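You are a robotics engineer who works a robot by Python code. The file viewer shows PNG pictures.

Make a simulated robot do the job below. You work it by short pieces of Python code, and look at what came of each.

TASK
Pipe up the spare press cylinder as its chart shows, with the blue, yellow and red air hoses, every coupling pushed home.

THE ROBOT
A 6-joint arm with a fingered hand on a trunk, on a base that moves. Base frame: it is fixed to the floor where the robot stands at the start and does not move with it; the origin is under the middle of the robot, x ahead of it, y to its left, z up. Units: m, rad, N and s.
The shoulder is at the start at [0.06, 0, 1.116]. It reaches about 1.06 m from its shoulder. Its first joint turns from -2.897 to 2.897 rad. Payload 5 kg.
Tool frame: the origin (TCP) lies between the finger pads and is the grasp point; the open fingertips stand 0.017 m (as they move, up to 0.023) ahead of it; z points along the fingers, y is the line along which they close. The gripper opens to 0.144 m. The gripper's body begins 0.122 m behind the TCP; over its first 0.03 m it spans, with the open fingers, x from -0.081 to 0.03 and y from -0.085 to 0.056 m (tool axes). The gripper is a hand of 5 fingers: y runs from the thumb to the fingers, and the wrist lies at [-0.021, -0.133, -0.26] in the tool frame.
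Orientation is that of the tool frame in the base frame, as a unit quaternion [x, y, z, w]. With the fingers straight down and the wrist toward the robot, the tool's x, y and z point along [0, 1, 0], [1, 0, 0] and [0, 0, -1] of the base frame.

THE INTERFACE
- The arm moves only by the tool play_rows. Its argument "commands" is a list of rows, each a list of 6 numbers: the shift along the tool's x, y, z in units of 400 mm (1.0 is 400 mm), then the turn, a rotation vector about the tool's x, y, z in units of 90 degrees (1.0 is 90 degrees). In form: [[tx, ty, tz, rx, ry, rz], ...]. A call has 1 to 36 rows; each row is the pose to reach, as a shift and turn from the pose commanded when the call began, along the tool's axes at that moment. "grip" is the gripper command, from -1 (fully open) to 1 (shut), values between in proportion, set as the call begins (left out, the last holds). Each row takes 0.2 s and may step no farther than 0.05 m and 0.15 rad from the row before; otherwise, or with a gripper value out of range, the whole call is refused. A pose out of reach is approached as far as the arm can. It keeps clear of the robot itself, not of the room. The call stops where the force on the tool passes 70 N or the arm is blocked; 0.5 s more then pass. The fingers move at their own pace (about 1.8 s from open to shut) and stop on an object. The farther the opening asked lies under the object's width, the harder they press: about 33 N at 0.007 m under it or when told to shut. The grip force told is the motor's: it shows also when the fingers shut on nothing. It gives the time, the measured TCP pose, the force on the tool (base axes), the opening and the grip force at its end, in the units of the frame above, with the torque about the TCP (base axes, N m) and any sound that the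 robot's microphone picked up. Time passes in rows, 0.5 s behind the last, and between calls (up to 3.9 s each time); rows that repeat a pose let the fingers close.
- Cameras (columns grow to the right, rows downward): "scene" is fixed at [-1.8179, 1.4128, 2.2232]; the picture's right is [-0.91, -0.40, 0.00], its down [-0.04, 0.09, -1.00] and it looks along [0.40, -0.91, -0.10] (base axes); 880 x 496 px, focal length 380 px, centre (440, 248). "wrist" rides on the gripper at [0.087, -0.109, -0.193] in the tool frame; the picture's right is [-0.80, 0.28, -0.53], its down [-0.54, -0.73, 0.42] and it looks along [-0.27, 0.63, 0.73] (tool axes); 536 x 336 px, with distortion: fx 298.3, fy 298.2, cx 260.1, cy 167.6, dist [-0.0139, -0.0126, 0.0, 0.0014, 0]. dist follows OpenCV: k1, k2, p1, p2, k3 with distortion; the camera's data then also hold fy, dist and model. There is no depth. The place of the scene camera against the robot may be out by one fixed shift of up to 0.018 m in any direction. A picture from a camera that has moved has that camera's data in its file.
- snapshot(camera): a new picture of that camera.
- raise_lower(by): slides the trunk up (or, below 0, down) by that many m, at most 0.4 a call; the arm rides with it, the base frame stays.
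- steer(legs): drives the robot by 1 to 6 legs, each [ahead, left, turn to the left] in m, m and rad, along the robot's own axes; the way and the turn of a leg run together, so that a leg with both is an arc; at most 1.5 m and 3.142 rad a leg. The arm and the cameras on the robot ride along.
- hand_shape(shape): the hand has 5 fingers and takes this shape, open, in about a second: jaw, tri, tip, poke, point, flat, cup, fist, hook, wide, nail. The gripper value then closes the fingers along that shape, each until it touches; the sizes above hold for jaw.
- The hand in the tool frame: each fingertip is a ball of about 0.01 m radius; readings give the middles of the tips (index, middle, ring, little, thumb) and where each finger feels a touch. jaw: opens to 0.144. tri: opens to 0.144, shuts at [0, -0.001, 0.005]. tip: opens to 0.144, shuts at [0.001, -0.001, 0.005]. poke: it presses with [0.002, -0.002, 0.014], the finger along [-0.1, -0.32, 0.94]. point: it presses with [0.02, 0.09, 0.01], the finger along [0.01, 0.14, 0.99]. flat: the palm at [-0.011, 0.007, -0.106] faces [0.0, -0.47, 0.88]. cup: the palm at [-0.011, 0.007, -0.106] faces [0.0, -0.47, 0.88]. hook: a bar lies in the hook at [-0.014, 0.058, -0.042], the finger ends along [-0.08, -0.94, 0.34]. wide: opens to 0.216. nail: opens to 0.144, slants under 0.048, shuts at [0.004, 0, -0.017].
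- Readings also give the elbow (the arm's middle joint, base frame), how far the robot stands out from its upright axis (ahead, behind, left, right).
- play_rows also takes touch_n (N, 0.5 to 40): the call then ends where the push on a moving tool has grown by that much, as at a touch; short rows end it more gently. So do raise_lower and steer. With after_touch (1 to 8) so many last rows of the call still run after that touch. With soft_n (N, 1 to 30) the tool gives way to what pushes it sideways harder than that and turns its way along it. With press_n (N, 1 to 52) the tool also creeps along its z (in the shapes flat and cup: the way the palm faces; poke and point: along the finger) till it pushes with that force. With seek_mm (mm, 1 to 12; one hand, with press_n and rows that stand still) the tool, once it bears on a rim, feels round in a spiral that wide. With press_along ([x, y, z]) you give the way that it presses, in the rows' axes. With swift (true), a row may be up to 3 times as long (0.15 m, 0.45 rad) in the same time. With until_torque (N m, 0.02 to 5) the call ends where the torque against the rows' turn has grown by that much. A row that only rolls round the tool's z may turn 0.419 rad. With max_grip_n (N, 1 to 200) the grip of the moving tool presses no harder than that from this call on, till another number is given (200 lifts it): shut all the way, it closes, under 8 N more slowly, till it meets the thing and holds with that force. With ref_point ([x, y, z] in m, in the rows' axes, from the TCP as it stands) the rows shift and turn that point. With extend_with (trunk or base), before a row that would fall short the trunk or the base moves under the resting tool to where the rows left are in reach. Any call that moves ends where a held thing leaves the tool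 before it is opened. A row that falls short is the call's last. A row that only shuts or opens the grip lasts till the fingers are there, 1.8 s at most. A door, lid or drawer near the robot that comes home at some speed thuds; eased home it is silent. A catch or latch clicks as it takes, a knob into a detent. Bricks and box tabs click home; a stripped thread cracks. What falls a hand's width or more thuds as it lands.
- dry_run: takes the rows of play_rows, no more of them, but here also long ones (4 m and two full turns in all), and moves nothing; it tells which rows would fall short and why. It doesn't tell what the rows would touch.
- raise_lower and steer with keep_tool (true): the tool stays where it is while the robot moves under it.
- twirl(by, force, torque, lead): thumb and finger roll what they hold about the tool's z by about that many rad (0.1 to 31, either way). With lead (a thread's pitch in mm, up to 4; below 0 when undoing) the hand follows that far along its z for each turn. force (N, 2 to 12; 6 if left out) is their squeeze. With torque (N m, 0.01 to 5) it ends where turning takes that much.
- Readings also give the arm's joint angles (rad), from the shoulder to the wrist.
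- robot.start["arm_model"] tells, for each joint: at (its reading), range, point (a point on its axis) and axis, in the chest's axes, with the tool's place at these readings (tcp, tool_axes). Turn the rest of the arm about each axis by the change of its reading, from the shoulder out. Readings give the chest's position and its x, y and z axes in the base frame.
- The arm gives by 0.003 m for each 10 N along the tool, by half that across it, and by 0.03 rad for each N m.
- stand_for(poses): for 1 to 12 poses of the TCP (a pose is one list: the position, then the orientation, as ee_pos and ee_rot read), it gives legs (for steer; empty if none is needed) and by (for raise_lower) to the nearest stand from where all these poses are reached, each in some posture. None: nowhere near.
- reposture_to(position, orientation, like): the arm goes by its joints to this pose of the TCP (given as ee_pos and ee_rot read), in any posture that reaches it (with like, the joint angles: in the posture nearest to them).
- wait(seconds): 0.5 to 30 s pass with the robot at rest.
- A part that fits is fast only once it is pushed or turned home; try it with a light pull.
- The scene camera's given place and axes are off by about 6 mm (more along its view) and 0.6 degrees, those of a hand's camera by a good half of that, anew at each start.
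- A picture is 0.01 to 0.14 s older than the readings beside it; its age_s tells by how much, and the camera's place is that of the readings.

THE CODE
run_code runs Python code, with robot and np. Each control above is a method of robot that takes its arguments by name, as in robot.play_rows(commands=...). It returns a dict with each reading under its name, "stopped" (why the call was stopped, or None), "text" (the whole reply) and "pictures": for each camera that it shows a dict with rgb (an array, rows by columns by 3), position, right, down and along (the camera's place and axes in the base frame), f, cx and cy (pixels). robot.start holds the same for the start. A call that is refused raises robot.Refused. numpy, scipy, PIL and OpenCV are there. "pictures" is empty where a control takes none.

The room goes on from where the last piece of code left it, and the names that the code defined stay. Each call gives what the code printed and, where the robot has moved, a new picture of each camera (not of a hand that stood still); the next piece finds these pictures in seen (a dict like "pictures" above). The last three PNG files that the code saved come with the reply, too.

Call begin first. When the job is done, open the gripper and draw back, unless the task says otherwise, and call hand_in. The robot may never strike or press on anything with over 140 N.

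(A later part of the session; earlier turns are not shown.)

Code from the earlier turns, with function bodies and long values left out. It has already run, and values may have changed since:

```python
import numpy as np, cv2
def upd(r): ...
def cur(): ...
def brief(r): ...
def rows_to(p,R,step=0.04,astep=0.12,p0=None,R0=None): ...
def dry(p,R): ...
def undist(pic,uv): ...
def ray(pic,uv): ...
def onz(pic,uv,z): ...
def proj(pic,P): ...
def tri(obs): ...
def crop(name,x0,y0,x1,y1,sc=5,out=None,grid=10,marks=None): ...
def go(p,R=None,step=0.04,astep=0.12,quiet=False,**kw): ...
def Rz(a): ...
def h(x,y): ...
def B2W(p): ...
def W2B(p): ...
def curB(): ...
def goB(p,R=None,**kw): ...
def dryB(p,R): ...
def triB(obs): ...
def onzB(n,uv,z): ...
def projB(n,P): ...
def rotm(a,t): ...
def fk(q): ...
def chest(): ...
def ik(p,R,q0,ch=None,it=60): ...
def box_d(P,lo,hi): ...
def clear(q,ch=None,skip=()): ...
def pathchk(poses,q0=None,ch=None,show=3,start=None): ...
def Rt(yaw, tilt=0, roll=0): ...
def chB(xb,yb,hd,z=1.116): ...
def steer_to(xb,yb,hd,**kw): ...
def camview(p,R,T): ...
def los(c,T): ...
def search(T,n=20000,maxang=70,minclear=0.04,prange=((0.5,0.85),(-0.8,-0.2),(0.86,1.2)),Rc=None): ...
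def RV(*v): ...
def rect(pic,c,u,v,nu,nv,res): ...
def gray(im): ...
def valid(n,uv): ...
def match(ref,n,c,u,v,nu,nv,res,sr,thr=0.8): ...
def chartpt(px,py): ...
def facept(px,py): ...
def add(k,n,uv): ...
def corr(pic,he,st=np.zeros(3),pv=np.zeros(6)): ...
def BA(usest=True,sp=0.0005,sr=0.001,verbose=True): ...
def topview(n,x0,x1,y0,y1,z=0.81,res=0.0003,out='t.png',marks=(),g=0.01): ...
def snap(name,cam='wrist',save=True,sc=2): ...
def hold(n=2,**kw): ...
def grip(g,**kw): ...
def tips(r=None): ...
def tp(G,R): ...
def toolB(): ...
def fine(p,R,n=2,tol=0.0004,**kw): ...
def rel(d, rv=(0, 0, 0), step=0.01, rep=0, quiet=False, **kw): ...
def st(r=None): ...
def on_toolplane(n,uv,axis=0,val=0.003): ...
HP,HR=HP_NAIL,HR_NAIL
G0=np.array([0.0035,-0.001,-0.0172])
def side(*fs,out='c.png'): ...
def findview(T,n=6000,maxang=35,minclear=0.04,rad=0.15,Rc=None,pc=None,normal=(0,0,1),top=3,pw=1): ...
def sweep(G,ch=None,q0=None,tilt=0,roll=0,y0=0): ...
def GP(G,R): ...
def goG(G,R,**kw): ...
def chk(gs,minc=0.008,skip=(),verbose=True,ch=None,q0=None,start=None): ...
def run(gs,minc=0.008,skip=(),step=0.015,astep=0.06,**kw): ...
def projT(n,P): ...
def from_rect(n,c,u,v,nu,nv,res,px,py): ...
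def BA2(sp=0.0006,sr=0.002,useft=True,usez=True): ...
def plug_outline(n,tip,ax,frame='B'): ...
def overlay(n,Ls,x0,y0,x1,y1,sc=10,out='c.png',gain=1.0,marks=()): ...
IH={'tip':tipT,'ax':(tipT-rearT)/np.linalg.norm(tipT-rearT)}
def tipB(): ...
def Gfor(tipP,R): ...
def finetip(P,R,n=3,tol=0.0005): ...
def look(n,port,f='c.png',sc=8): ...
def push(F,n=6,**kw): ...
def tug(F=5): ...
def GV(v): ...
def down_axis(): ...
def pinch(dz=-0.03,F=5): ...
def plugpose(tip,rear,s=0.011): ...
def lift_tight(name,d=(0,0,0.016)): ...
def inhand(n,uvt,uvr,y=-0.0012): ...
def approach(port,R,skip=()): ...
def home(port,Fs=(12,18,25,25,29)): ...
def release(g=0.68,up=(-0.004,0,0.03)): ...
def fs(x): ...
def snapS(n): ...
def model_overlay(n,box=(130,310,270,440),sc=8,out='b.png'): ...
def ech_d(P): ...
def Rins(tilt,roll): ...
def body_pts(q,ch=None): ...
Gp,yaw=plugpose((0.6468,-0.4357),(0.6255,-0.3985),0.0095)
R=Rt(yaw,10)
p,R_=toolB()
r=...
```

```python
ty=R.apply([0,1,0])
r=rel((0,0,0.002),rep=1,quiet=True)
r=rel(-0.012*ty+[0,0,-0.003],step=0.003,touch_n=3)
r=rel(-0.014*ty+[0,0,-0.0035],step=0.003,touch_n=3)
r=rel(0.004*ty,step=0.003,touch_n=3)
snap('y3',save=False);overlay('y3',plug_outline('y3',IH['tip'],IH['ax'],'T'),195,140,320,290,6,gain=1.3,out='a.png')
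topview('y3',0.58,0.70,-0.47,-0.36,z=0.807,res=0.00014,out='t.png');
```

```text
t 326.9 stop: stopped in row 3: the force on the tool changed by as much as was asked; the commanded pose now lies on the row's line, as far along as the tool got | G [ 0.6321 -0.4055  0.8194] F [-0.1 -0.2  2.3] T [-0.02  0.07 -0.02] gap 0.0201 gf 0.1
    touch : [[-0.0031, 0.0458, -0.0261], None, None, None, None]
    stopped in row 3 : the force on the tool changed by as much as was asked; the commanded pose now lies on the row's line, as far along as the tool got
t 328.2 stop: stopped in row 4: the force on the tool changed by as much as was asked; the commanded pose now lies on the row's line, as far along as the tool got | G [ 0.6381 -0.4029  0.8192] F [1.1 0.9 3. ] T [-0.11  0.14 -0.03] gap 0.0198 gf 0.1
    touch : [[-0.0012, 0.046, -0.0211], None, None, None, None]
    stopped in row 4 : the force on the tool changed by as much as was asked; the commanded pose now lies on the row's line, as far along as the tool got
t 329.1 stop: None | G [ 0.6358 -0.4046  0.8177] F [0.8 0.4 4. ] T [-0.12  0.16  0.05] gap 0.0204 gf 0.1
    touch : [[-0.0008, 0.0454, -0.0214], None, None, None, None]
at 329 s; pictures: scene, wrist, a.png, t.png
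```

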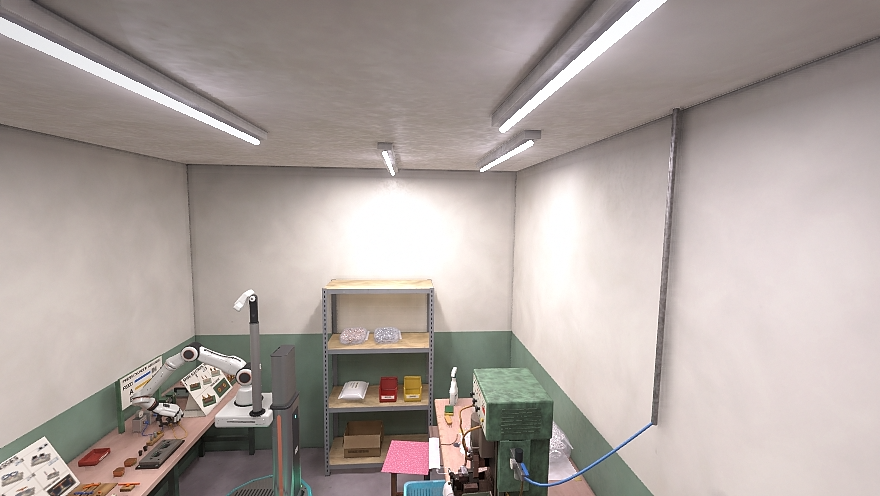

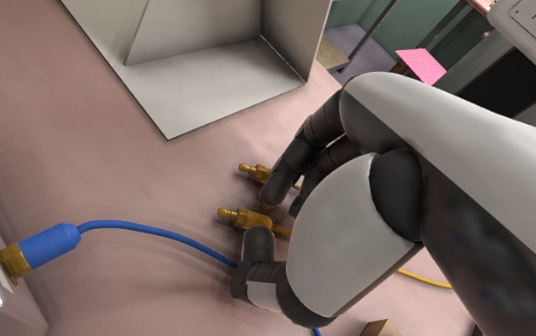

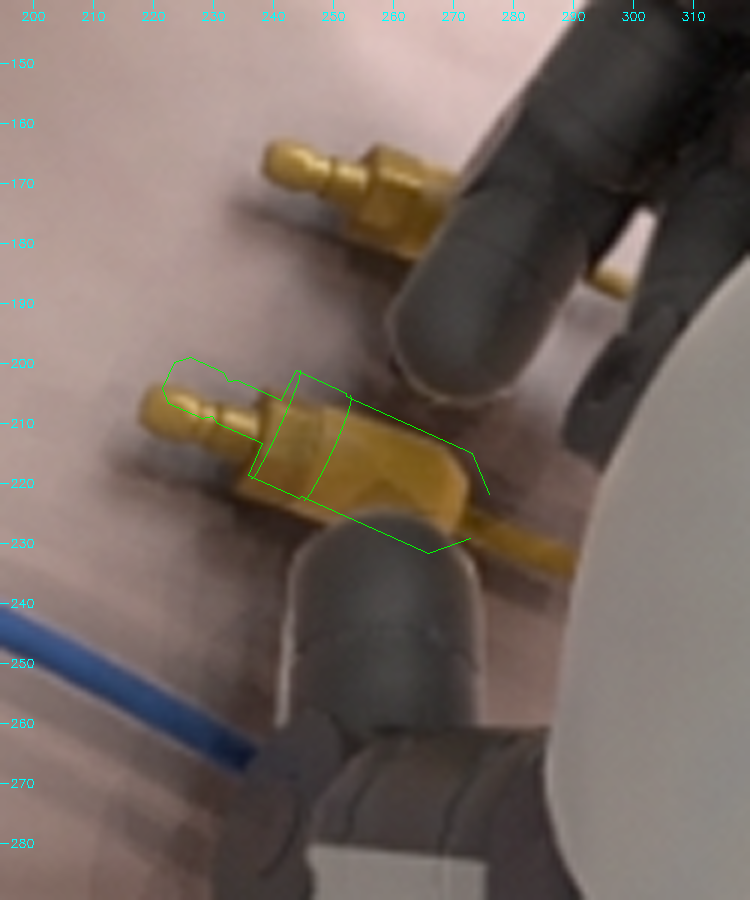

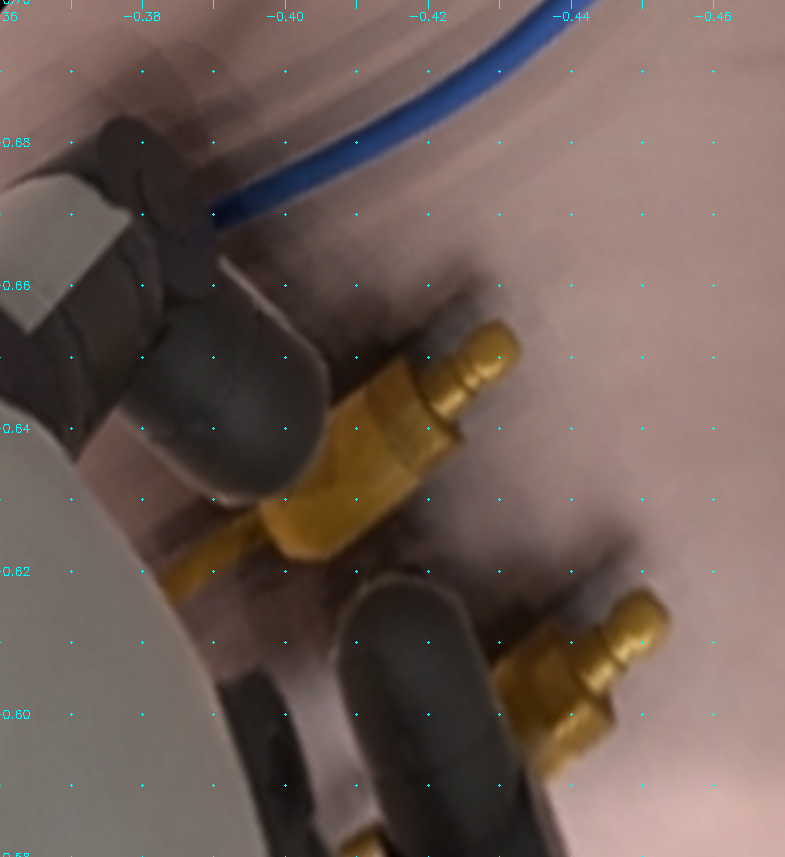

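```python
HP[2]=(0.008,0.043,-0.024);HR[2]=0.0105;HP[3]=(0.012,0.064,-0.045);HR[3]=0.012;HP[4]=(0.019,0.06,-0.09);HR[4]=0.014
HP[8]=(-0.014,0.035,-0.052);HP[9]=(-0.037,0.033,-0.06);HP[10]=(-0.06,0.028,-0.07)
r=rel((0,0,0.03),step=0.006)
run([((0.54,-0.335,0.88),Rt(-48,3))],step=0.02)
snap('y4',save=False);topview('y4',0.50,0.68,-0.47,-0.31,z=0.803,res=0.00022,out='t.png');
```

```text
t 331.5 stop: None | G [ 0.6331 -0.4055  0.8463] F [-0.2 -0.2  0.3] T [-0.01  0.    0.  ] gap 0.0193 gf 0.0
ok  [ 0.54  -0.335  0.88 ] err 0.0000 dq 0.06 q4min 1.52 q6min 1.44 [-0.25  0.66  0.    1.84 -0.78  1.44  2.46] [(0.04, 'bench', 'h1'), (0.043, 'bush', 'h6'), (0.056, 'wood', 'h5')]
t 333.4 stop: None | G [ 0.5421 -0.3324  0.8782] F [ 0.5  0.2 -0.6] T [-0.01  0.04 -0.01] gap 0.0193 gf 0.0
at 333 s; pictures: scene, wrist, t.png
```

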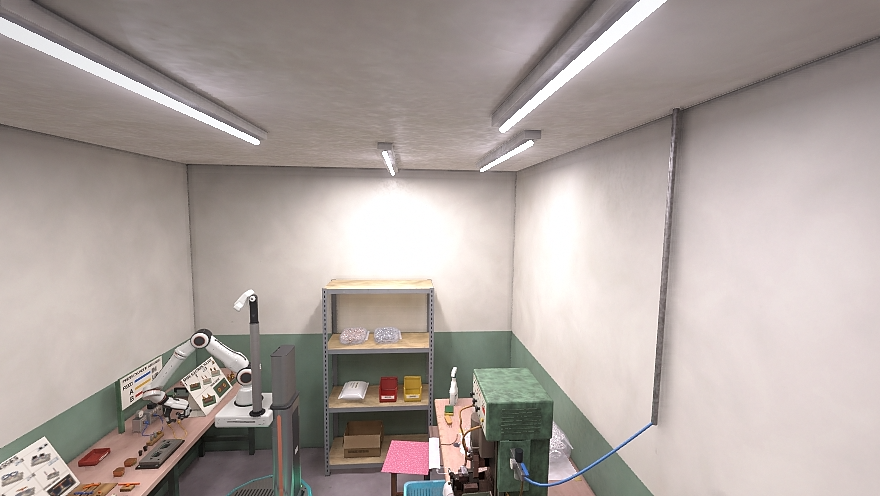

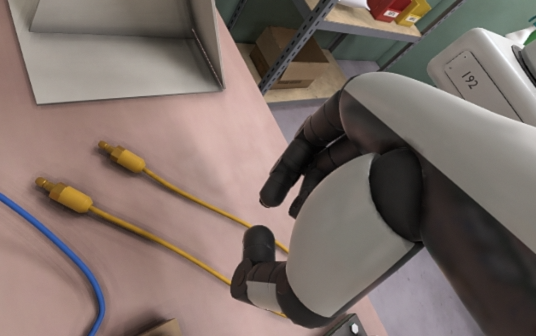

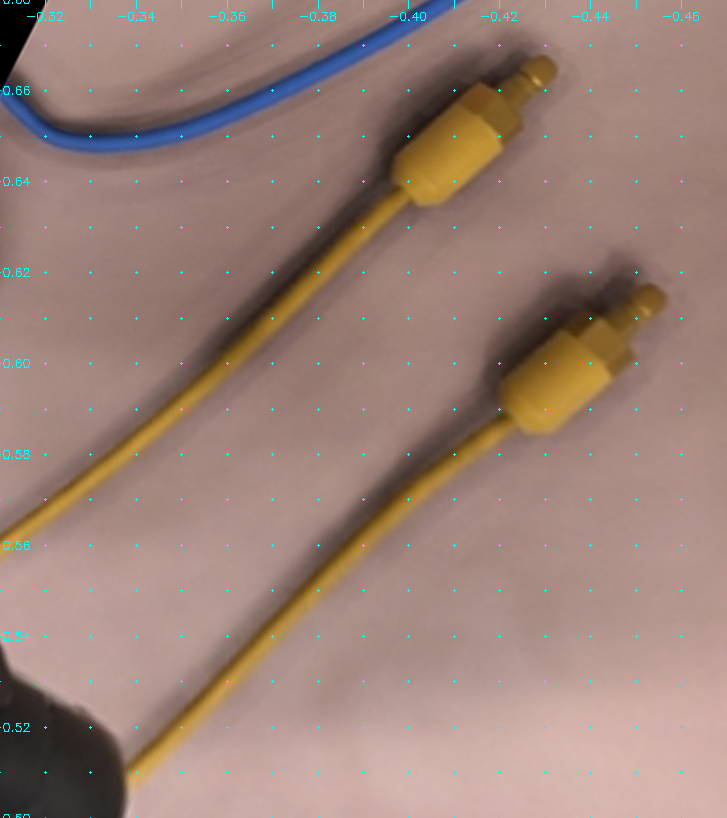

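```python
R=Rt(-45,3);Gp=np.array([0.553,-0.3825,0])
tips(grip(0.78))
run([(Gp+[0,0,0.835],R)],step=0.02)
pinch()
r=rel((0,0,0.005),step=0.003,quiet=True)
r=rel((-0.036,0.008,0),step=0.006,touch_n=4)
r=grip(0.73,max_grip_n=200)
r=rel((0,0,0.04),step=0.01)
run([((0.585,-0.365,0.895),Rt(-50,10))],step=0.02)
snap('y5',save=False);topview('y5',0.54,0.70,-0.48,-0.35,z=0.807,res=0.00018,out='t.png');
```

```text
gap 0.0157 gf 0.0 index [ 0.0038  0.0183 -0.0156] thumb [ 0.0035 -0.018  -0.018 ] mid [ 0.0037  0.0002 -0.0168] {}
ok  [ 0.553 -0.382  0.835] err 0.0000 dq 0.03 q4min 1.82 q6min 1.32 [-0.17  0.76  0.    1.82 -0.83  1.32  2.46] [(0.024, 'bench', 'h1'), (0.04, 'bush', 'h6'), (0.045, 'wood', 'h6')]
t 335.4 stop: None | G [ 0.5542 -0.3808  0.8335] F [-0.2 -0.7  0.4] T [ 0.04 -0.02  0.  ] gap 0.0153 gf 0.1
t 337.8 stop: stopped in row 10: the force on the tool changed by as much as was asked; the commanded pose now lies on the row's line, as far along as the tool got | G [ 0.552  -0.3828  0.8122] F [0.  0.  0.8] T [ 0.   -0.01 -0.01] gap 0.0154 gf 0.1
    touch : [[0.0088, 0.012, -0.0049], None, None, None, None]
    stopped in row 10 : the force on the tool changed by as much as was asked; the commanded pose now lies on the row's line, as far along as the tool got
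gap 0.0154 gf 0.1 index [ 0.0039  0.0179 -0.0166] thumb [ 0.0034 -0.0186 -0.0173] mid [ 0.0036 -0.0003 -0.0169] {'touch': [[0.0088, 0.012, -0.0049], None, None, None, None]}
t 341.6 stop: None | G [ 0.5519 -0.3824  0.8118] F [-0.1  1.2  2.6] T [-0.04 -0.    0.02] gap 0.0 gf 5.2
    mean force : [-0.33, -0.04, 2.34]
    touch : [[0.0097, 0.0035, -0.0061], None, None, None, None]
gap 0.0 gf 5.2 index [ 0.0059  0.0082 -0.0165] thumb [ 0.0029 -0.0101 -0.0184] mid [ 0.0044 -0.0009 -0.0175] {'touch': [[0.0097, 0.0035, -0.0061], None, None, None, None]}
t 344.3 stop: None | G [ 0.5171 -0.3746  0.8143] F [ 0.5  0.2 -0.5] T [-0.01 -0.    0.01] gap 0.0 gf 5.1
t 346.9 stop: None | G [ 0.5171 -0.3748  0.8557] F [ 0.5 -0.5  0.4] T [ 0.02  0.01 -0.06] gap 0.02 gf 0.1
ok  [ 0.585 -0.365  0.895] err 0.0000 dq 0.05 q4min 1.74 q6min 1.33 [-0.22  0.7   0.    1.74 -0.88  1.49  2.52] [(0.053, 'bench', 'h1'), (0.059, 'bush', 'h6'), (0.067, 'wood', 'h6')]
t 348.4 stop: None | G [ 0.5835 -0.3643  0.895 ] F [-0.1 -0.3 -1. ] T [ 0.02 -0.    0.  ] gap 0.02 gf 0.1
at 348 s; pictures: scene, wrist, t.png
```

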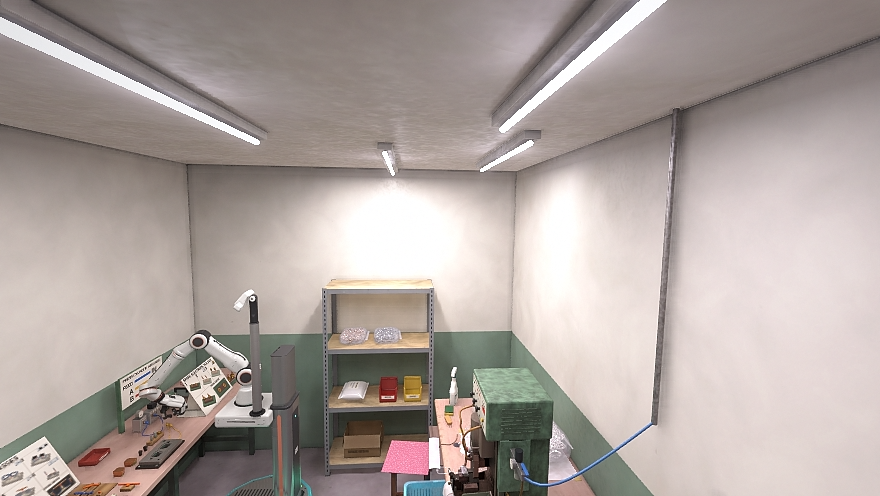

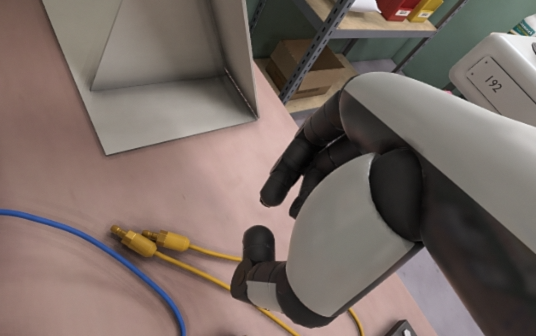

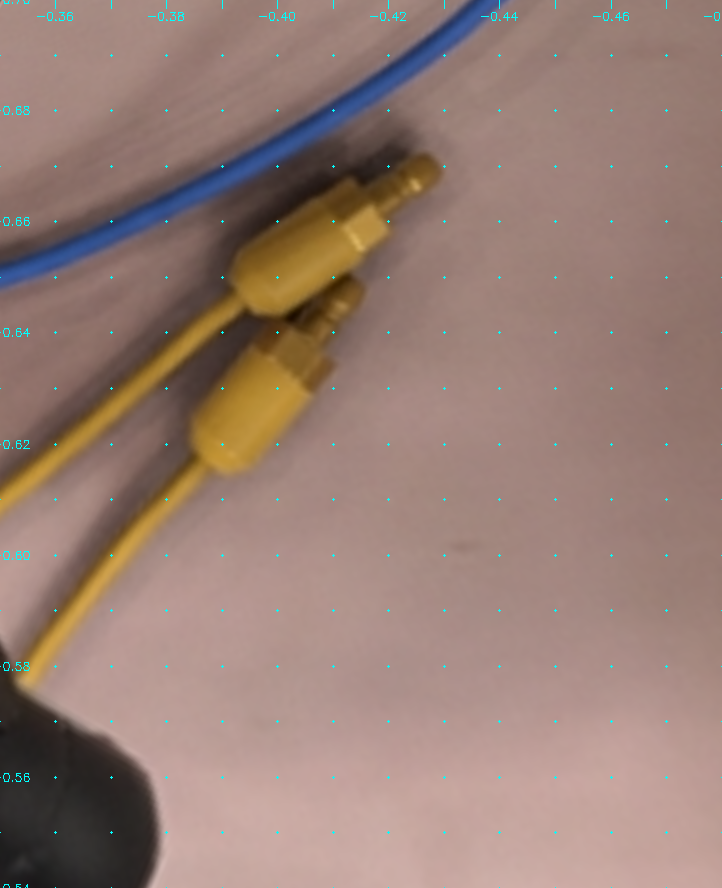

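```python
V=findview([(0.66,-0.42,0.807),(0.50,-0.42,0.807),(0.44,-0.26,0.807),(0.56,-0.26,0.807)],n=25000,maxang=35,Rc=Rt(-10),pc=(0.50,-0.38,1.02),rad=0.1)
run([GV(V[0])],minc=0.02,step=0.03,astep=0.08)
snap('y6');topview('y6',0.38,0.80,-0.56,-0.16,z=0.804,res=0.0005,g=0.02);
```

```text
2.45 [ 0.4499 -0.3141  0.9304] [20.  5.  3.] cam [ 0.57 -0.29  1.13] [[59.0, 28.0], [204.0, 119.0], [189.0, 270.0], [75.0, 228.0]] [-0.18  0.14  0.    2.33 -0.62  1.06  1.76] (0.119, 'echart', 'h4')
2.44 [ 0.427  -0.3586  0.9416] [32.  1.  9.] cam [ 0.53 -0.37  1.16] [[60.0, 28.0], [197.0, 125.0], [162.0, 270.0], [58.0, 218.0]] [ 0.12 -0.01  0.    2.47 -0.37  0.85  1.29] (0.097, 'echart', 'h4')
2.42 [ 0.4446 -0.325   0.9203] [17.  6.  8.] cam [ 0.56 -0.28  1.12] [[67.0, 26.0], [204.0, 128.0], [176.0, 285.0], [58.0, 229.0]] [-0.2   0.15  0.    2.36 -0.71  1.01  1.78] (0.111, 'echart', 'h4')
ok  [ 0.455 -0.319  0.946] err 0.0000 dq 0.06 q4min 1.80 q6min 1.06 [-0.18  0.14  0.    2.33 -0.62  1.06  1.76] [(0.069, 'bush', 'h5'), (0.08, 'echart', 'h3'), (0.08, 'studs', 'h6')]
t 351.3 stop: None | G [ 0.4546 -0.3201  0.9459] F [ 0.1  0.8 -0.4] T [ 0.02 -0.01 -0.02] gap 0.02 gf 0.1
at 351 s; pictures: scene, wrist, y6.png, t.png
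```

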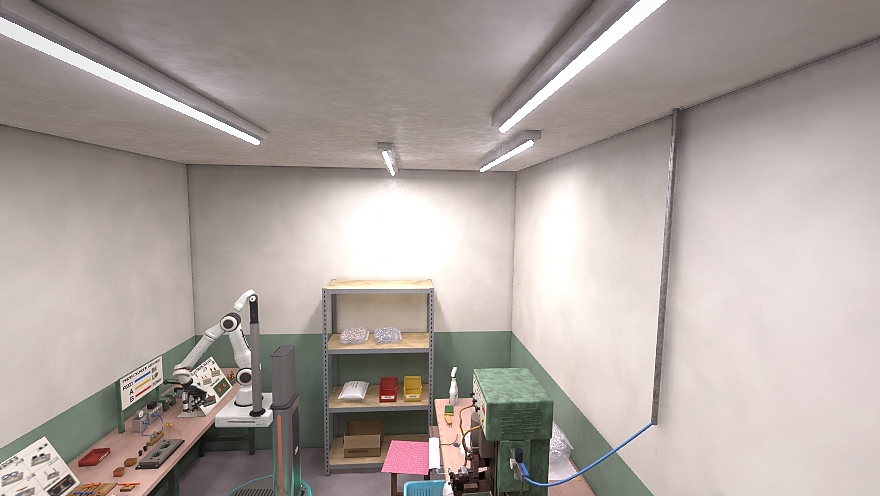

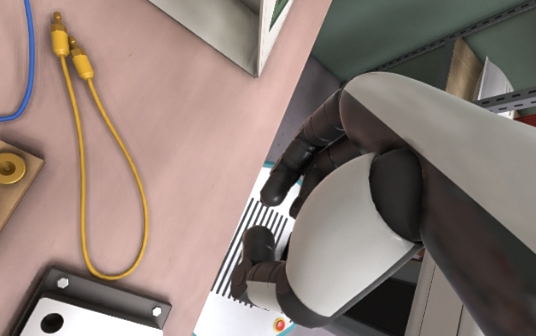

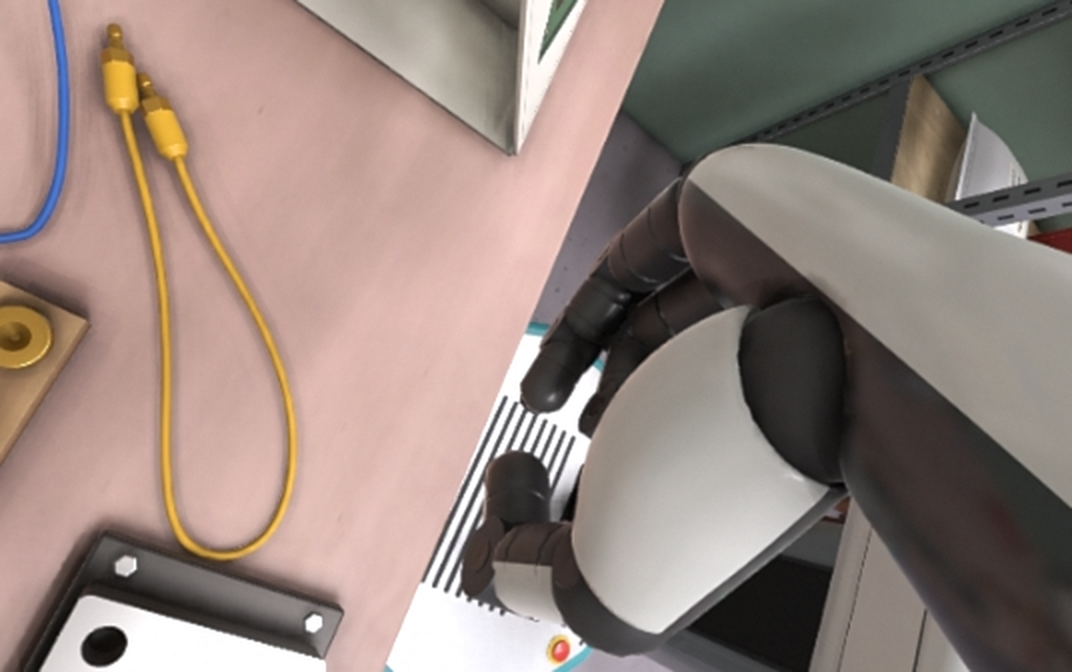

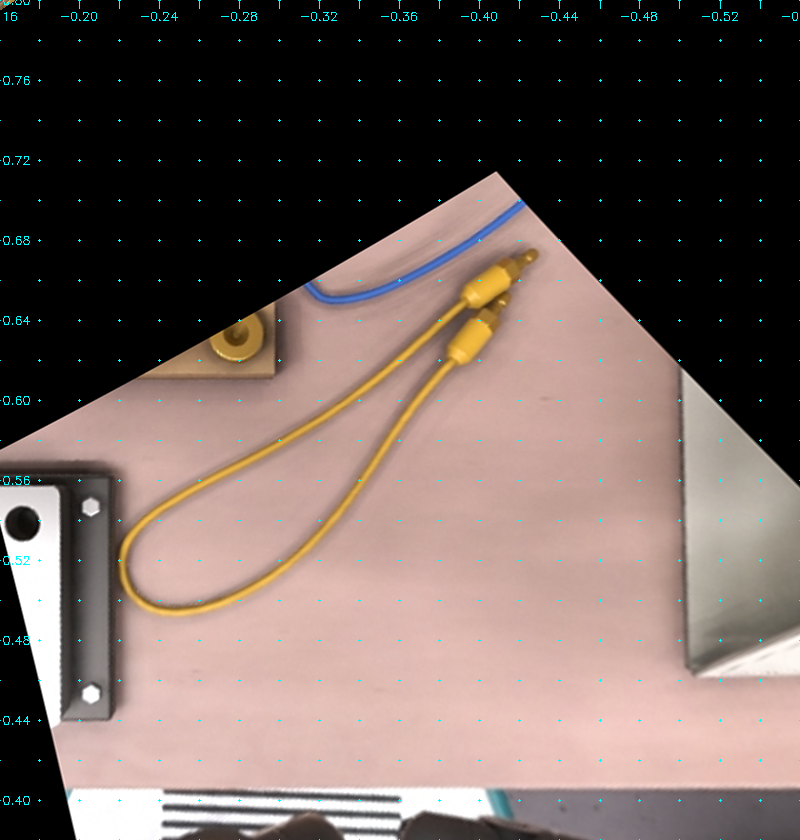

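```python
R=Rt(-36,3);Gp=np.array([0.558,-0.337,0])
tips(grip(0.78))
run([(Gp+[-0.01,0,0.88],R),(Gp+[0,0,0.835],R)],step=0.02)
pinch()
r=rel((0,0,0.005),step=0.003,quiet=True)
r=rel((-0.06,-0.005,0),(0,0,-8),step=0.008,touch_n=4)
snap('y7',sc=1)
r=grip(0.55,max_grip_n=200);tips()
r=rel((0,0,0.035),step=0.007)
snap('y8',sc=1);side('y7.png','y8.png')
```

```text
gap 0.0164 gf 0.0 index [ 0.0037  0.0187 -0.0155] thumb [ 0.0038 -0.0189 -0.0185] mid [ 0.0037 -0.0001 -0.017 ] {}
ok  [ 0.548 -0.337  0.88 ] err 0.0000 dq 0.07 q4min 1.89 q6min 1.07 [-0.28  0.64  0.    1.89 -0.86  1.36  2.39] [(0.058, 'bush', 'h6'), (0.058, 'studs', 'h6'), (0.066, 'wood', 'h5')]
ok  [ 0.558 -0.337  0.835] err 0.0000 dq 0.04 q4min 1.84 q6min 1.30 [-0.28  0.75  0.    1.84 -0.85  1.3   2.44] [(0.018, 'bush', 'h6'), (0.023, 'wood', 'h6'), (0.024, 'bench', 'h1')]
t 355.1 stop: None | G [ 0.5479 -0.3355  0.8806] F [ 0.5 -0.1  1.3] T [-0.02  0.03 -0.02] gap 0.0159 gf 0.1
t 356.1 stop: None | G [ 0.5588 -0.3367  0.8338] F [-0.4 -0.5  0.1] T [0.01 0.   0.01] gap 0.0159 gf 0.0
t 358.4 stop: stopped in row 9: the force on the tool changed by as much as was asked; the commanded pose now lies on the row's line, as far along as the tool got | G [ 0.5591 -0.3386  0.8123] F [0.5 0.5 1.6] T [-0.03  0.06 -0.01] gap 0.0162 gf 0.1
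    touch : [[0.0094, 0.0128, -0.0056], None, None, None, None]
    stopped in row 9 : the force on the tool changed by as much as was asked; the commanded pose now lies on the row's line, as far along as the tool got
gap 0.0162 gf 0.1 index [ 0.0037  0.0187 -0.0155] thumb [ 0.0038 -0.0189 -0.0185] mid [ 0.0037 -0.0001 -0.017 ] {'touch': [[0.0094, 0.0128, -0.0056], None, None, None, None]}
t 362.1 stop: None | G [ 0.5595 -0.3384  0.8124] F [0.2 0.7 2.8] T [-0.04  0.01  0.  ] gap 0.0 gf 5.0
    mean force : [-0.42, -0.51, 3.53]
    touch : [[0.0091, 0.0021, -0.0053], None, None, None, None]
gap 0.0 gf 5.0 index [ 0.005   0.0076 -0.015 ] thumb [ 0.0041 -0.0101 -0.017 ] mid [ 0.0046 -0.0012 -0.016 ] {'touch': [[0.0091, 0.0021, -0.0053], None, None, None, None]}
t 365.7 stop: None | G [ 0.5001 -0.3444  0.815 ] F [-0.6  0.6  0.3] T [-0.01  0.02 -0.02] gap 0.0 gf 4.8
gap 0.033 gf 0.2 index [ 0.0031  0.027  -0.0161] thumb [ 0.0022 -0.028  -0.0183] mid [ 0.0027 -0.0005 -0.0172] {}
t 369.0 stop: None | G [ 0.4996 -0.3434  0.8512] F [-0.4 -0.   0. ] T [ 0.02 -0.01  0.01] gap 0.033 gf 0.0
at 369 s; pictures: scene, wrist, c.png
```

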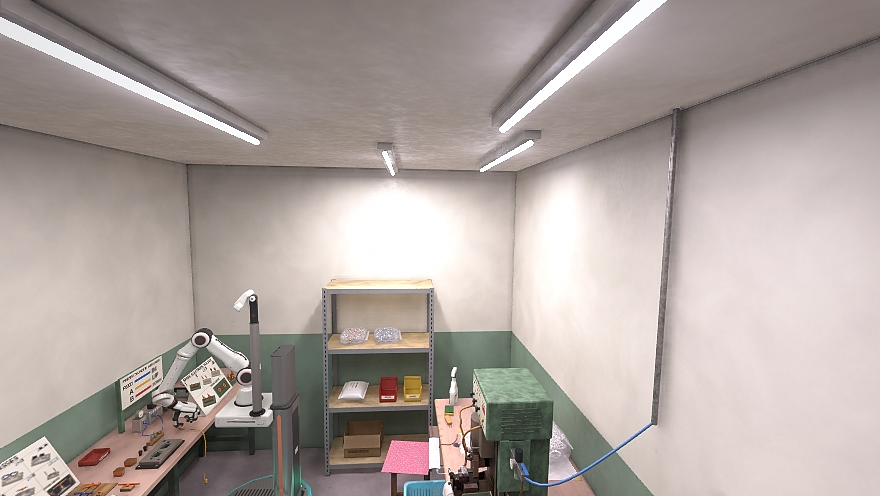

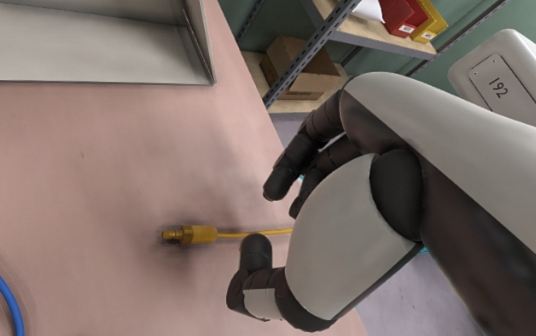

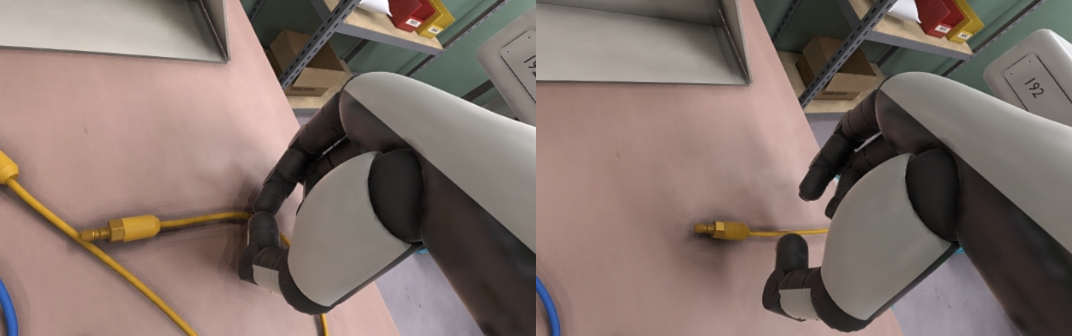

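```python
snap('y9',save=False);snapS('s10');crop('s10',160,400,260,496,6,out='b.png')
print(onzB('y9',(161,236),0.807),onzB('y9',(216,235),0.807),onzB('y8',(159,229),0.807),onzB('y8',(214,232),0.807))
topview('y9',0.47,0.60,-0.41,-0.29,z=0.807,res=0.00018,out='t.png');
```

```text
[ 0.5618 -0.3579  0.807 ] [ 0.5198 -0.3473  0.807 ] [ 0.5617 -0.3634  0.807 ] [ 0.5205 -0.3501  0.807 ]
at 373 s; pictures: b.png, t.png
```

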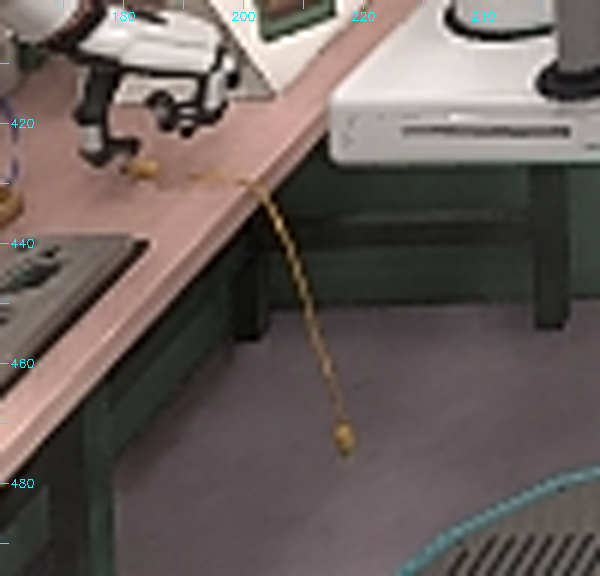

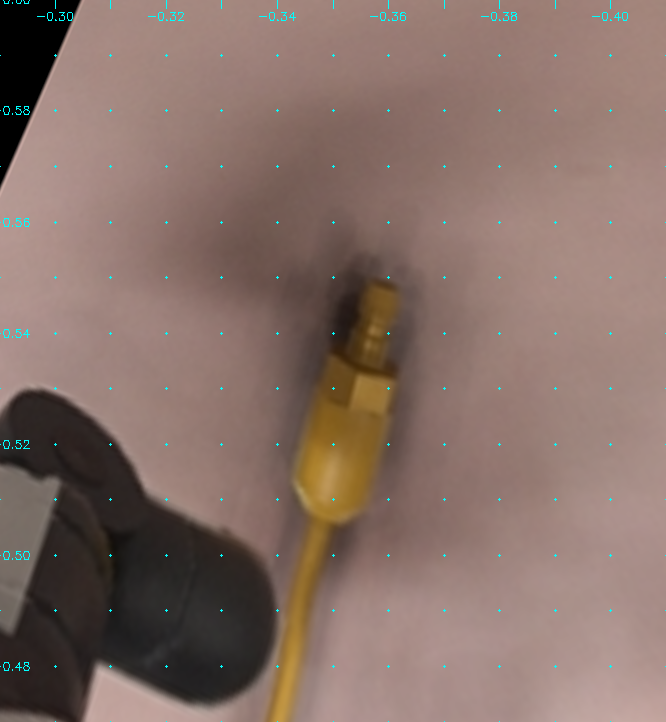

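```python
R=Rt(-18,0);Gp=np.array([0.452,-0.335,0])
r=goG(Gp+[0,0,0.822],R,step=0.03,astep=0.14)
r=rel((0,0,-0.014),step=0.004,touch_n=3)
r=hold(6,press_n=3,press_along=down_axis(),grip=1.0,max_grip_n=10);st(r);tips()
snap('y10');snapS('s10');crop('s10',160,400,260,496,6,out='b.png')
```

```text
t 378.4 stop: None | G [ 0.4512 -0.3349  0.8229] F [ 1.6 -0.2 -0.8] T [ 0.02  0.07 -0.03] gap 0.033 gf 0.1
t 379.9 stop: stopped in row 4: the force on the tool changed by as much as was asked; the commanded pose now lies on the row's line, as far along as the tool got | G [ 0.4513 -0.3353  0.8111] F [0.3 1.1 1.3] T [-0.01 -0.   -0.03] gap 0.0322 gf 0.0
    touch : [[0.0081, 0.0212, -0.0043], None, None, None, None]
    stopped in row 4 : the force on the tool changed by as much as was asked; the commanded pose now lies on the row's line, as far along as the tool got
t 382.8 stop: None | G [ 0.4505 -0.333   0.8112] F [-1.9 -0.3  4. ] T [-0.03 -0.04 -0.01] gap 0.0 gf 10.3
    mean force : [-0.16, -1.01, 2.01]
    touch : [[0.0114, -0.0004, -0.0066], None, None, None, None]
gap 0.0 gf 10.3 index [ 0.0062  0.0059 -0.0167] thumb [ 0.0039 -0.0105 -0.0178] mid [ 0.005  -0.0023 -0.0173] {'touch': [[0.0114, -0.0004, -0.0066], None, None, None, None]}
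at 383 s; pictures: scene, wrist, y10.png, b.png
```

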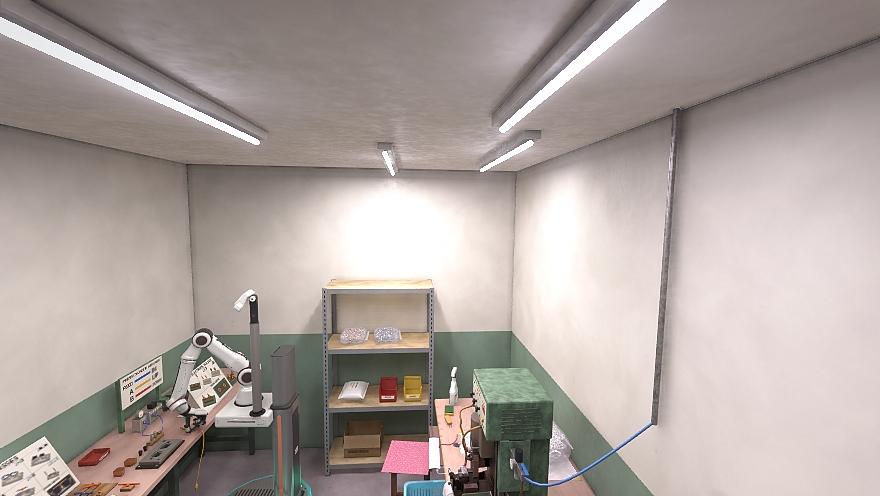

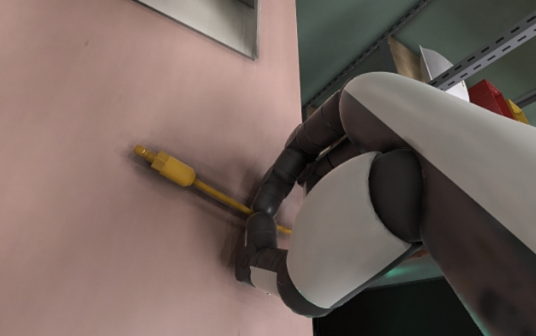

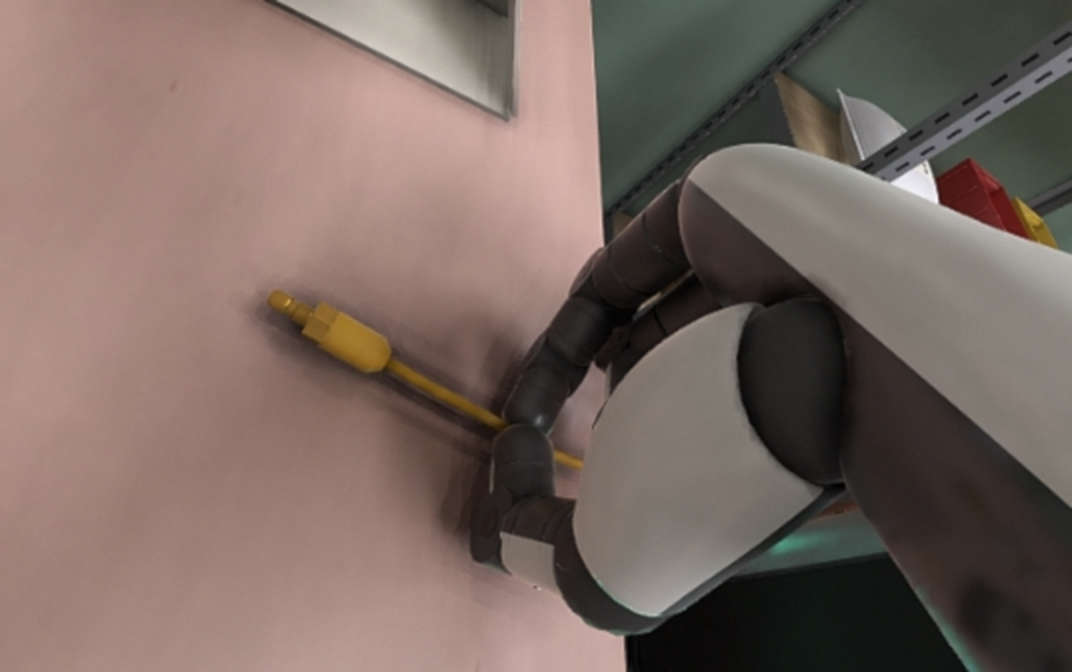

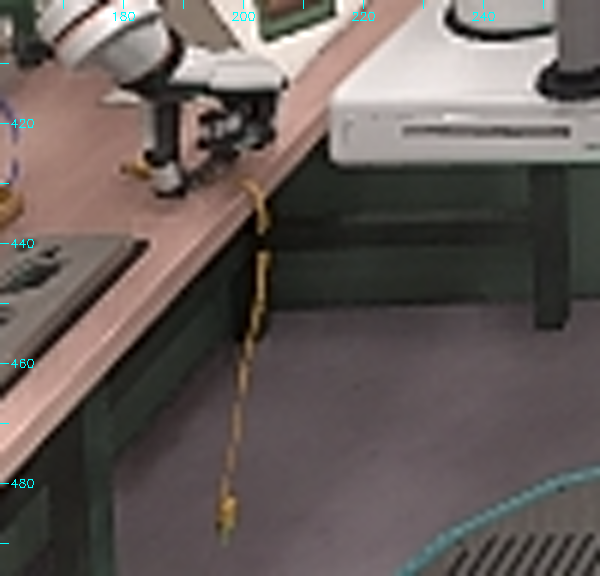

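```python
r=rel((0.003,0,0.012),step=0.004)
R=Rt(-18,0)
run([((0.53,-0.34,0.87),R),((0.55,-0.34,1.05),R)],touch_n=4,step=0.03)
snapS('s10');crop('s10',150,360,250,496,5,out='a.png')
run([((0.55,-0.34,1.20),R)],touch_n=4,step=0.03)
snapS('s11');crop('s11',150,360,250,496,5,out='b.png');side('a.png','b.png')
```

```text
t 388.5 stop: None | G [ 0.4544 -0.3326  0.8229] F [ 0.1  1.  -0.2] T [-0.   -0.02  0.03] gap 0.0 gf 10.2
ok  [ 0.53 -0.34  0.87] err 0.0000 dq 0.05 q4min 2.05 q6min 1.04 [-0.31  0.57  0.    2.05 -0.96  1.19  2.3 ] [(0.022, 'bench', 'h1'), (0.05, 'jig', 'h6'), (0.072, 'bush', 'h6')]
ok  [ 0.55 -0.34  1.05] err 0.0000 dq 0.04 q4min 1.95 q6min 1.22 [-0.3   0.26  0.    1.95 -1.03  1.62  1.89] [(0.074, 'bench', 'h1'), (0.08, 'bush', 'h5'), (0.08, 'studs', 'h6')]
t 392.7 stop: None | G [ 0.5294 -0.3403  0.8703] F [ 0.4 -0.5 -0.1] T [-0.04  0.    0.01] gap 0.0 gf 10.5
t 400.5 stop: None | G [ 0.5496 -0.3414  1.0472] F [-0.4  0.2 -0.5] T [-0.02 -0.02 -0.01] gap 0.0 gf 10.0
ok  [ 0.55 -0.34  1.2 ] err 0.0000 dq 0.05 q4min 1.75 q6min 1.65 [-0.3   0.11  0.    1.75 -1.21  2.04  1.52] [(0.112, 'echart', 'h3'), (0.198, 'pchart', 'h16'), (0.206, 'postL', 'h16')]
t 407.4 stop: None | G [ 0.5514 -0.3392  1.2002] F [-0.4  0.3  0.2] T [-0.   -0.01  0.  ] gap 0.0 gf 9.8
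at 408 s; pictures: scene, wrist, c.png
```

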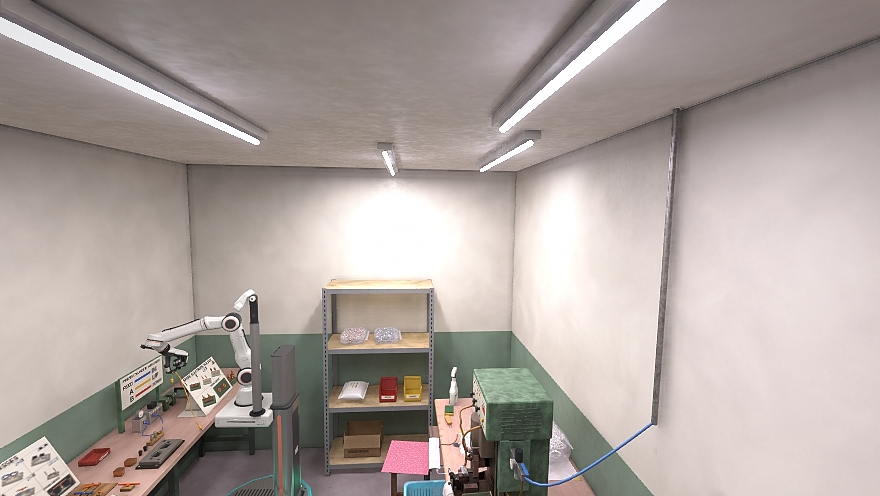

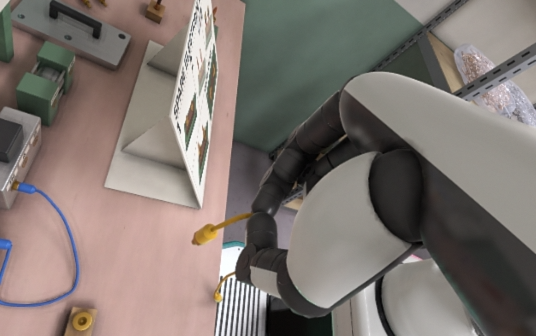

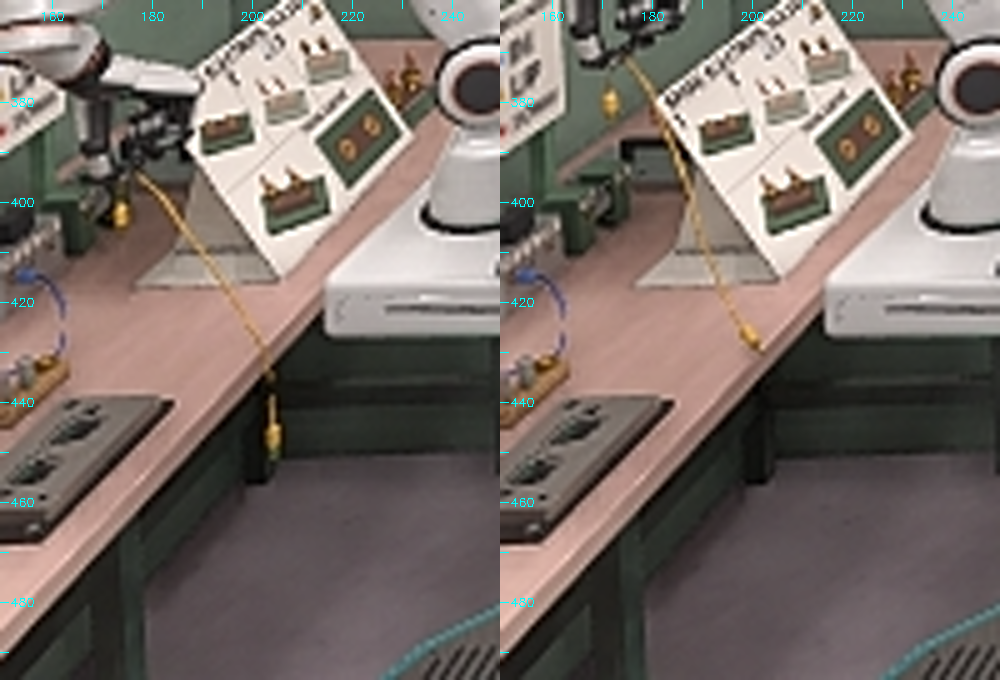

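```python
run([((0.61,-0.34,1.205),R),((0.585,-0.33,1.235),R)],touch_n=4,step=0.02)
snapS('s10');crop('s10',130,350,230,480,5,out='a.png')
run([((0.565,-0.32,1.25),R),((0.565,-0.32,1.30),R)],touch_n=4,step=0.02)
snapS('s11');crop('s11',130,350,230,480,5,out='b.png');side('a.png','b.png')
chk([((0.57,-0.05,1.30),R)]);r=dryB(tp((0.57,-0.05,1.30),R),R)
```

```text
ok  [ 0.61  -0.34   1.205] err 0.0000 dq 0.07 q4min 1.53 q6min 2.06 [-0.27  0.27  0.    1.53 -1.25  2.09  1.44] [(0.175, 'echart', 'h2'), (0.212, 'wall', 'h17'), (0.234, 'pchart', 'h6')]
ok  [ 0.585 -0.33   1.235] err 0.0000 dq 0.05 q4min 1.54 q6min 2.13 [-0.3   0.2   0.    1.55 -1.3   2.18  1.38] [(0.191, 'echart', 'h2'), (0.224, 'wall', 'h17'), (0.25, 'pchart', 'h6')]
t 410.6 stop: None | G [ 0.6116 -0.3413  1.2059] F [-0.1 -0.2  0.1] T [ 0.05  0.04 -0.02] gap 0.0 gf 9.6
t 412.6 stop: None | G [ 0.5841 -0.329   1.2336] F [0.  0.1 0. ] T [ 0.    0.01 -0.01] gap 0.0 gf 9.8
ok  [ 0.565 -0.32   1.25 ] err 0.0000 dq 0.03 q4min 1.57 q6min 2.21 [-0.33  0.15  0.    1.58 -1.33  2.24  1.36] [(0.218, 'echart', 'h2'), (0.247, 'wall', 'h17'), (0.279, 'pchart', 'h6')]
ok  [ 0.565 -0.32   1.3  ] err 0.0000 dq 0.07 q4min 1.46 q6min 2.30 [-0.33  0.15  0.    1.46 -1.47  2.42  1.17] [(0.243, 'echart', 'h2'), (0.257, 'wall', 'h17'), (0.298, 'pchart', 'h6')]
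t 414.5 stop: None | G [ 0.5639 -0.3192  1.2517] F [-0.4  0.2 -0.5] T [ 0.    0.01 -0.02] gap 0.0 gf 9.9
t 416.9 stop: None | G [ 0.5663 -0.3221  1.299 ] F [-0.   0.6 -0.9] T [ 0.03  0.01 -0.02] gap 0.0 gf 10.7
BAD [ 0.57 -0.05  1.3 ] err 0.7480 dq 3.99 q4min 0.03 q6min 2.30 [-1.3   2.06  0.    0.03 -2.37  2.3  -3.  ] [(-0.064, 'bench', 'h13'), (-0.052, 'brown', 'fore'), (-0.042, 'jig', 'h14')]
would fall short: row 2, 3 (row 2: joint 5 at its end (1 is at the shoulder); short by 0.023 m and 0.017 rad; no clear posture reaches the last pose from here; it does with the base 0.141 m ahead and 0.141 to the left; it does with the tool turned by [0.262, 0.052, 0.0] rad about the base axes; with extend_with the robot looks for a place from which the rows are in reach)
fingertips at the last pose, as now bent (base frame): [[0.527, 0.221, 1.299], [0.508, 0.226, 1.366], [0.485, 0.225, 1.376], [0.468, 0.224, 1.383], [0.522, 0.237, 1.301]]
at 418 s; pictures: scene, wrist, c.png
```

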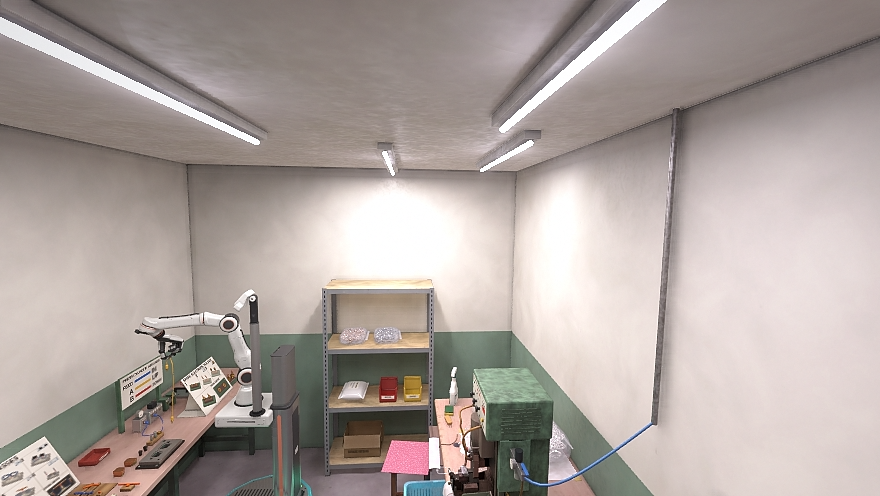

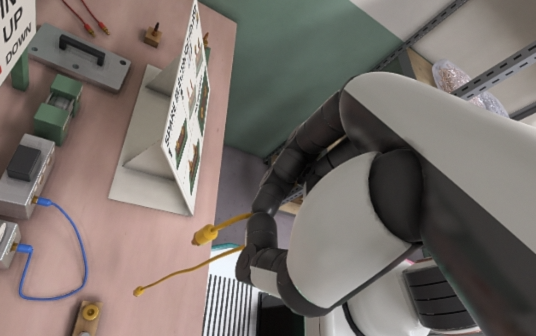

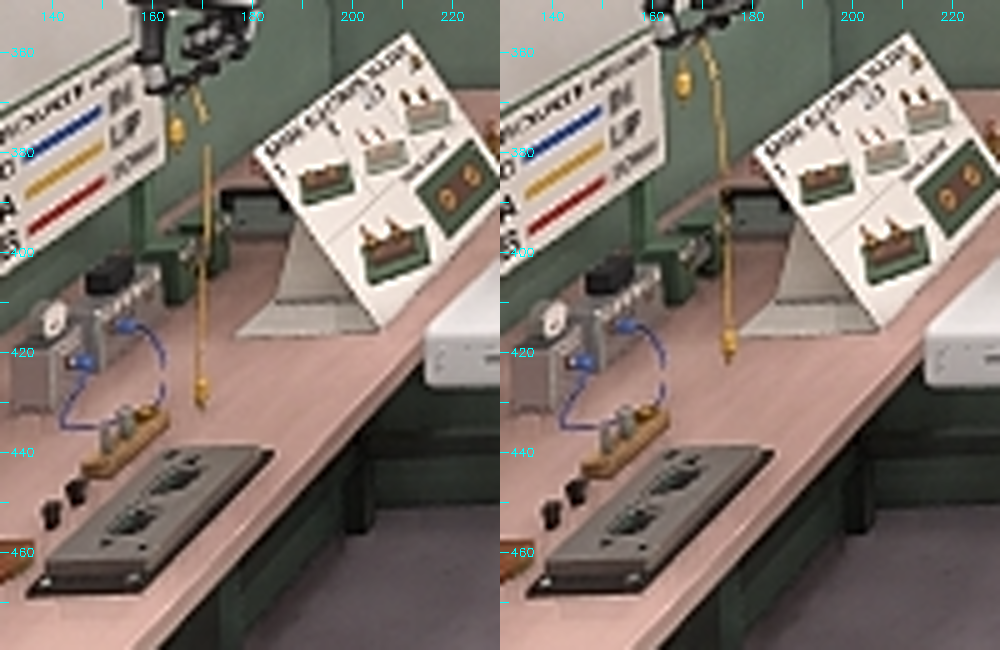

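```python
R=Rt(20,0)
chk([((0.57,-0.25,1.30),R),((0.575,-0.05,1.30),R)]);r=dryB(tp((0.575,-0.05,1.30),R),R)
topview('b15',0.40,0.68,-0.3,0.1,z=0.83,res=0.0005,g=0.02);
```

```text
ok  [ 0.57 -0.25  1.3 ] err 0.0000 dq 0.04 q4min 1.47 q6min 1.94 [-0.49 -0.02  0.    1.64 -1.27  1.94  1.06] [(0.26, 'wall', 'h17'), (0.27, 'echart', 'h2'), (0.297, 'pchart', 'h3')]
ok  [ 0.575 -0.05   1.3  ] err 0.0000 dq 0.05 q4min 1.19 q6min 1.96 [-0.81  0.35  0.    1.19 -1.47  2.34  1.04] [(0.298, 'pchart', 'h3'), (0.3, 'lchart', 'h1'), (0.304, 'postL', 'h3')]
every row is in reach
fingertips at the last pose, as now bent (base frame): [[0.535, 0.227, 1.299], [0.516, 0.219, 1.366], [0.499, 0.204, 1.376], [0.486, 0.192, 1.383], [0.521, 0.236, 1.301]]
at 422 s; pictures: scene, wrist, t.png
```

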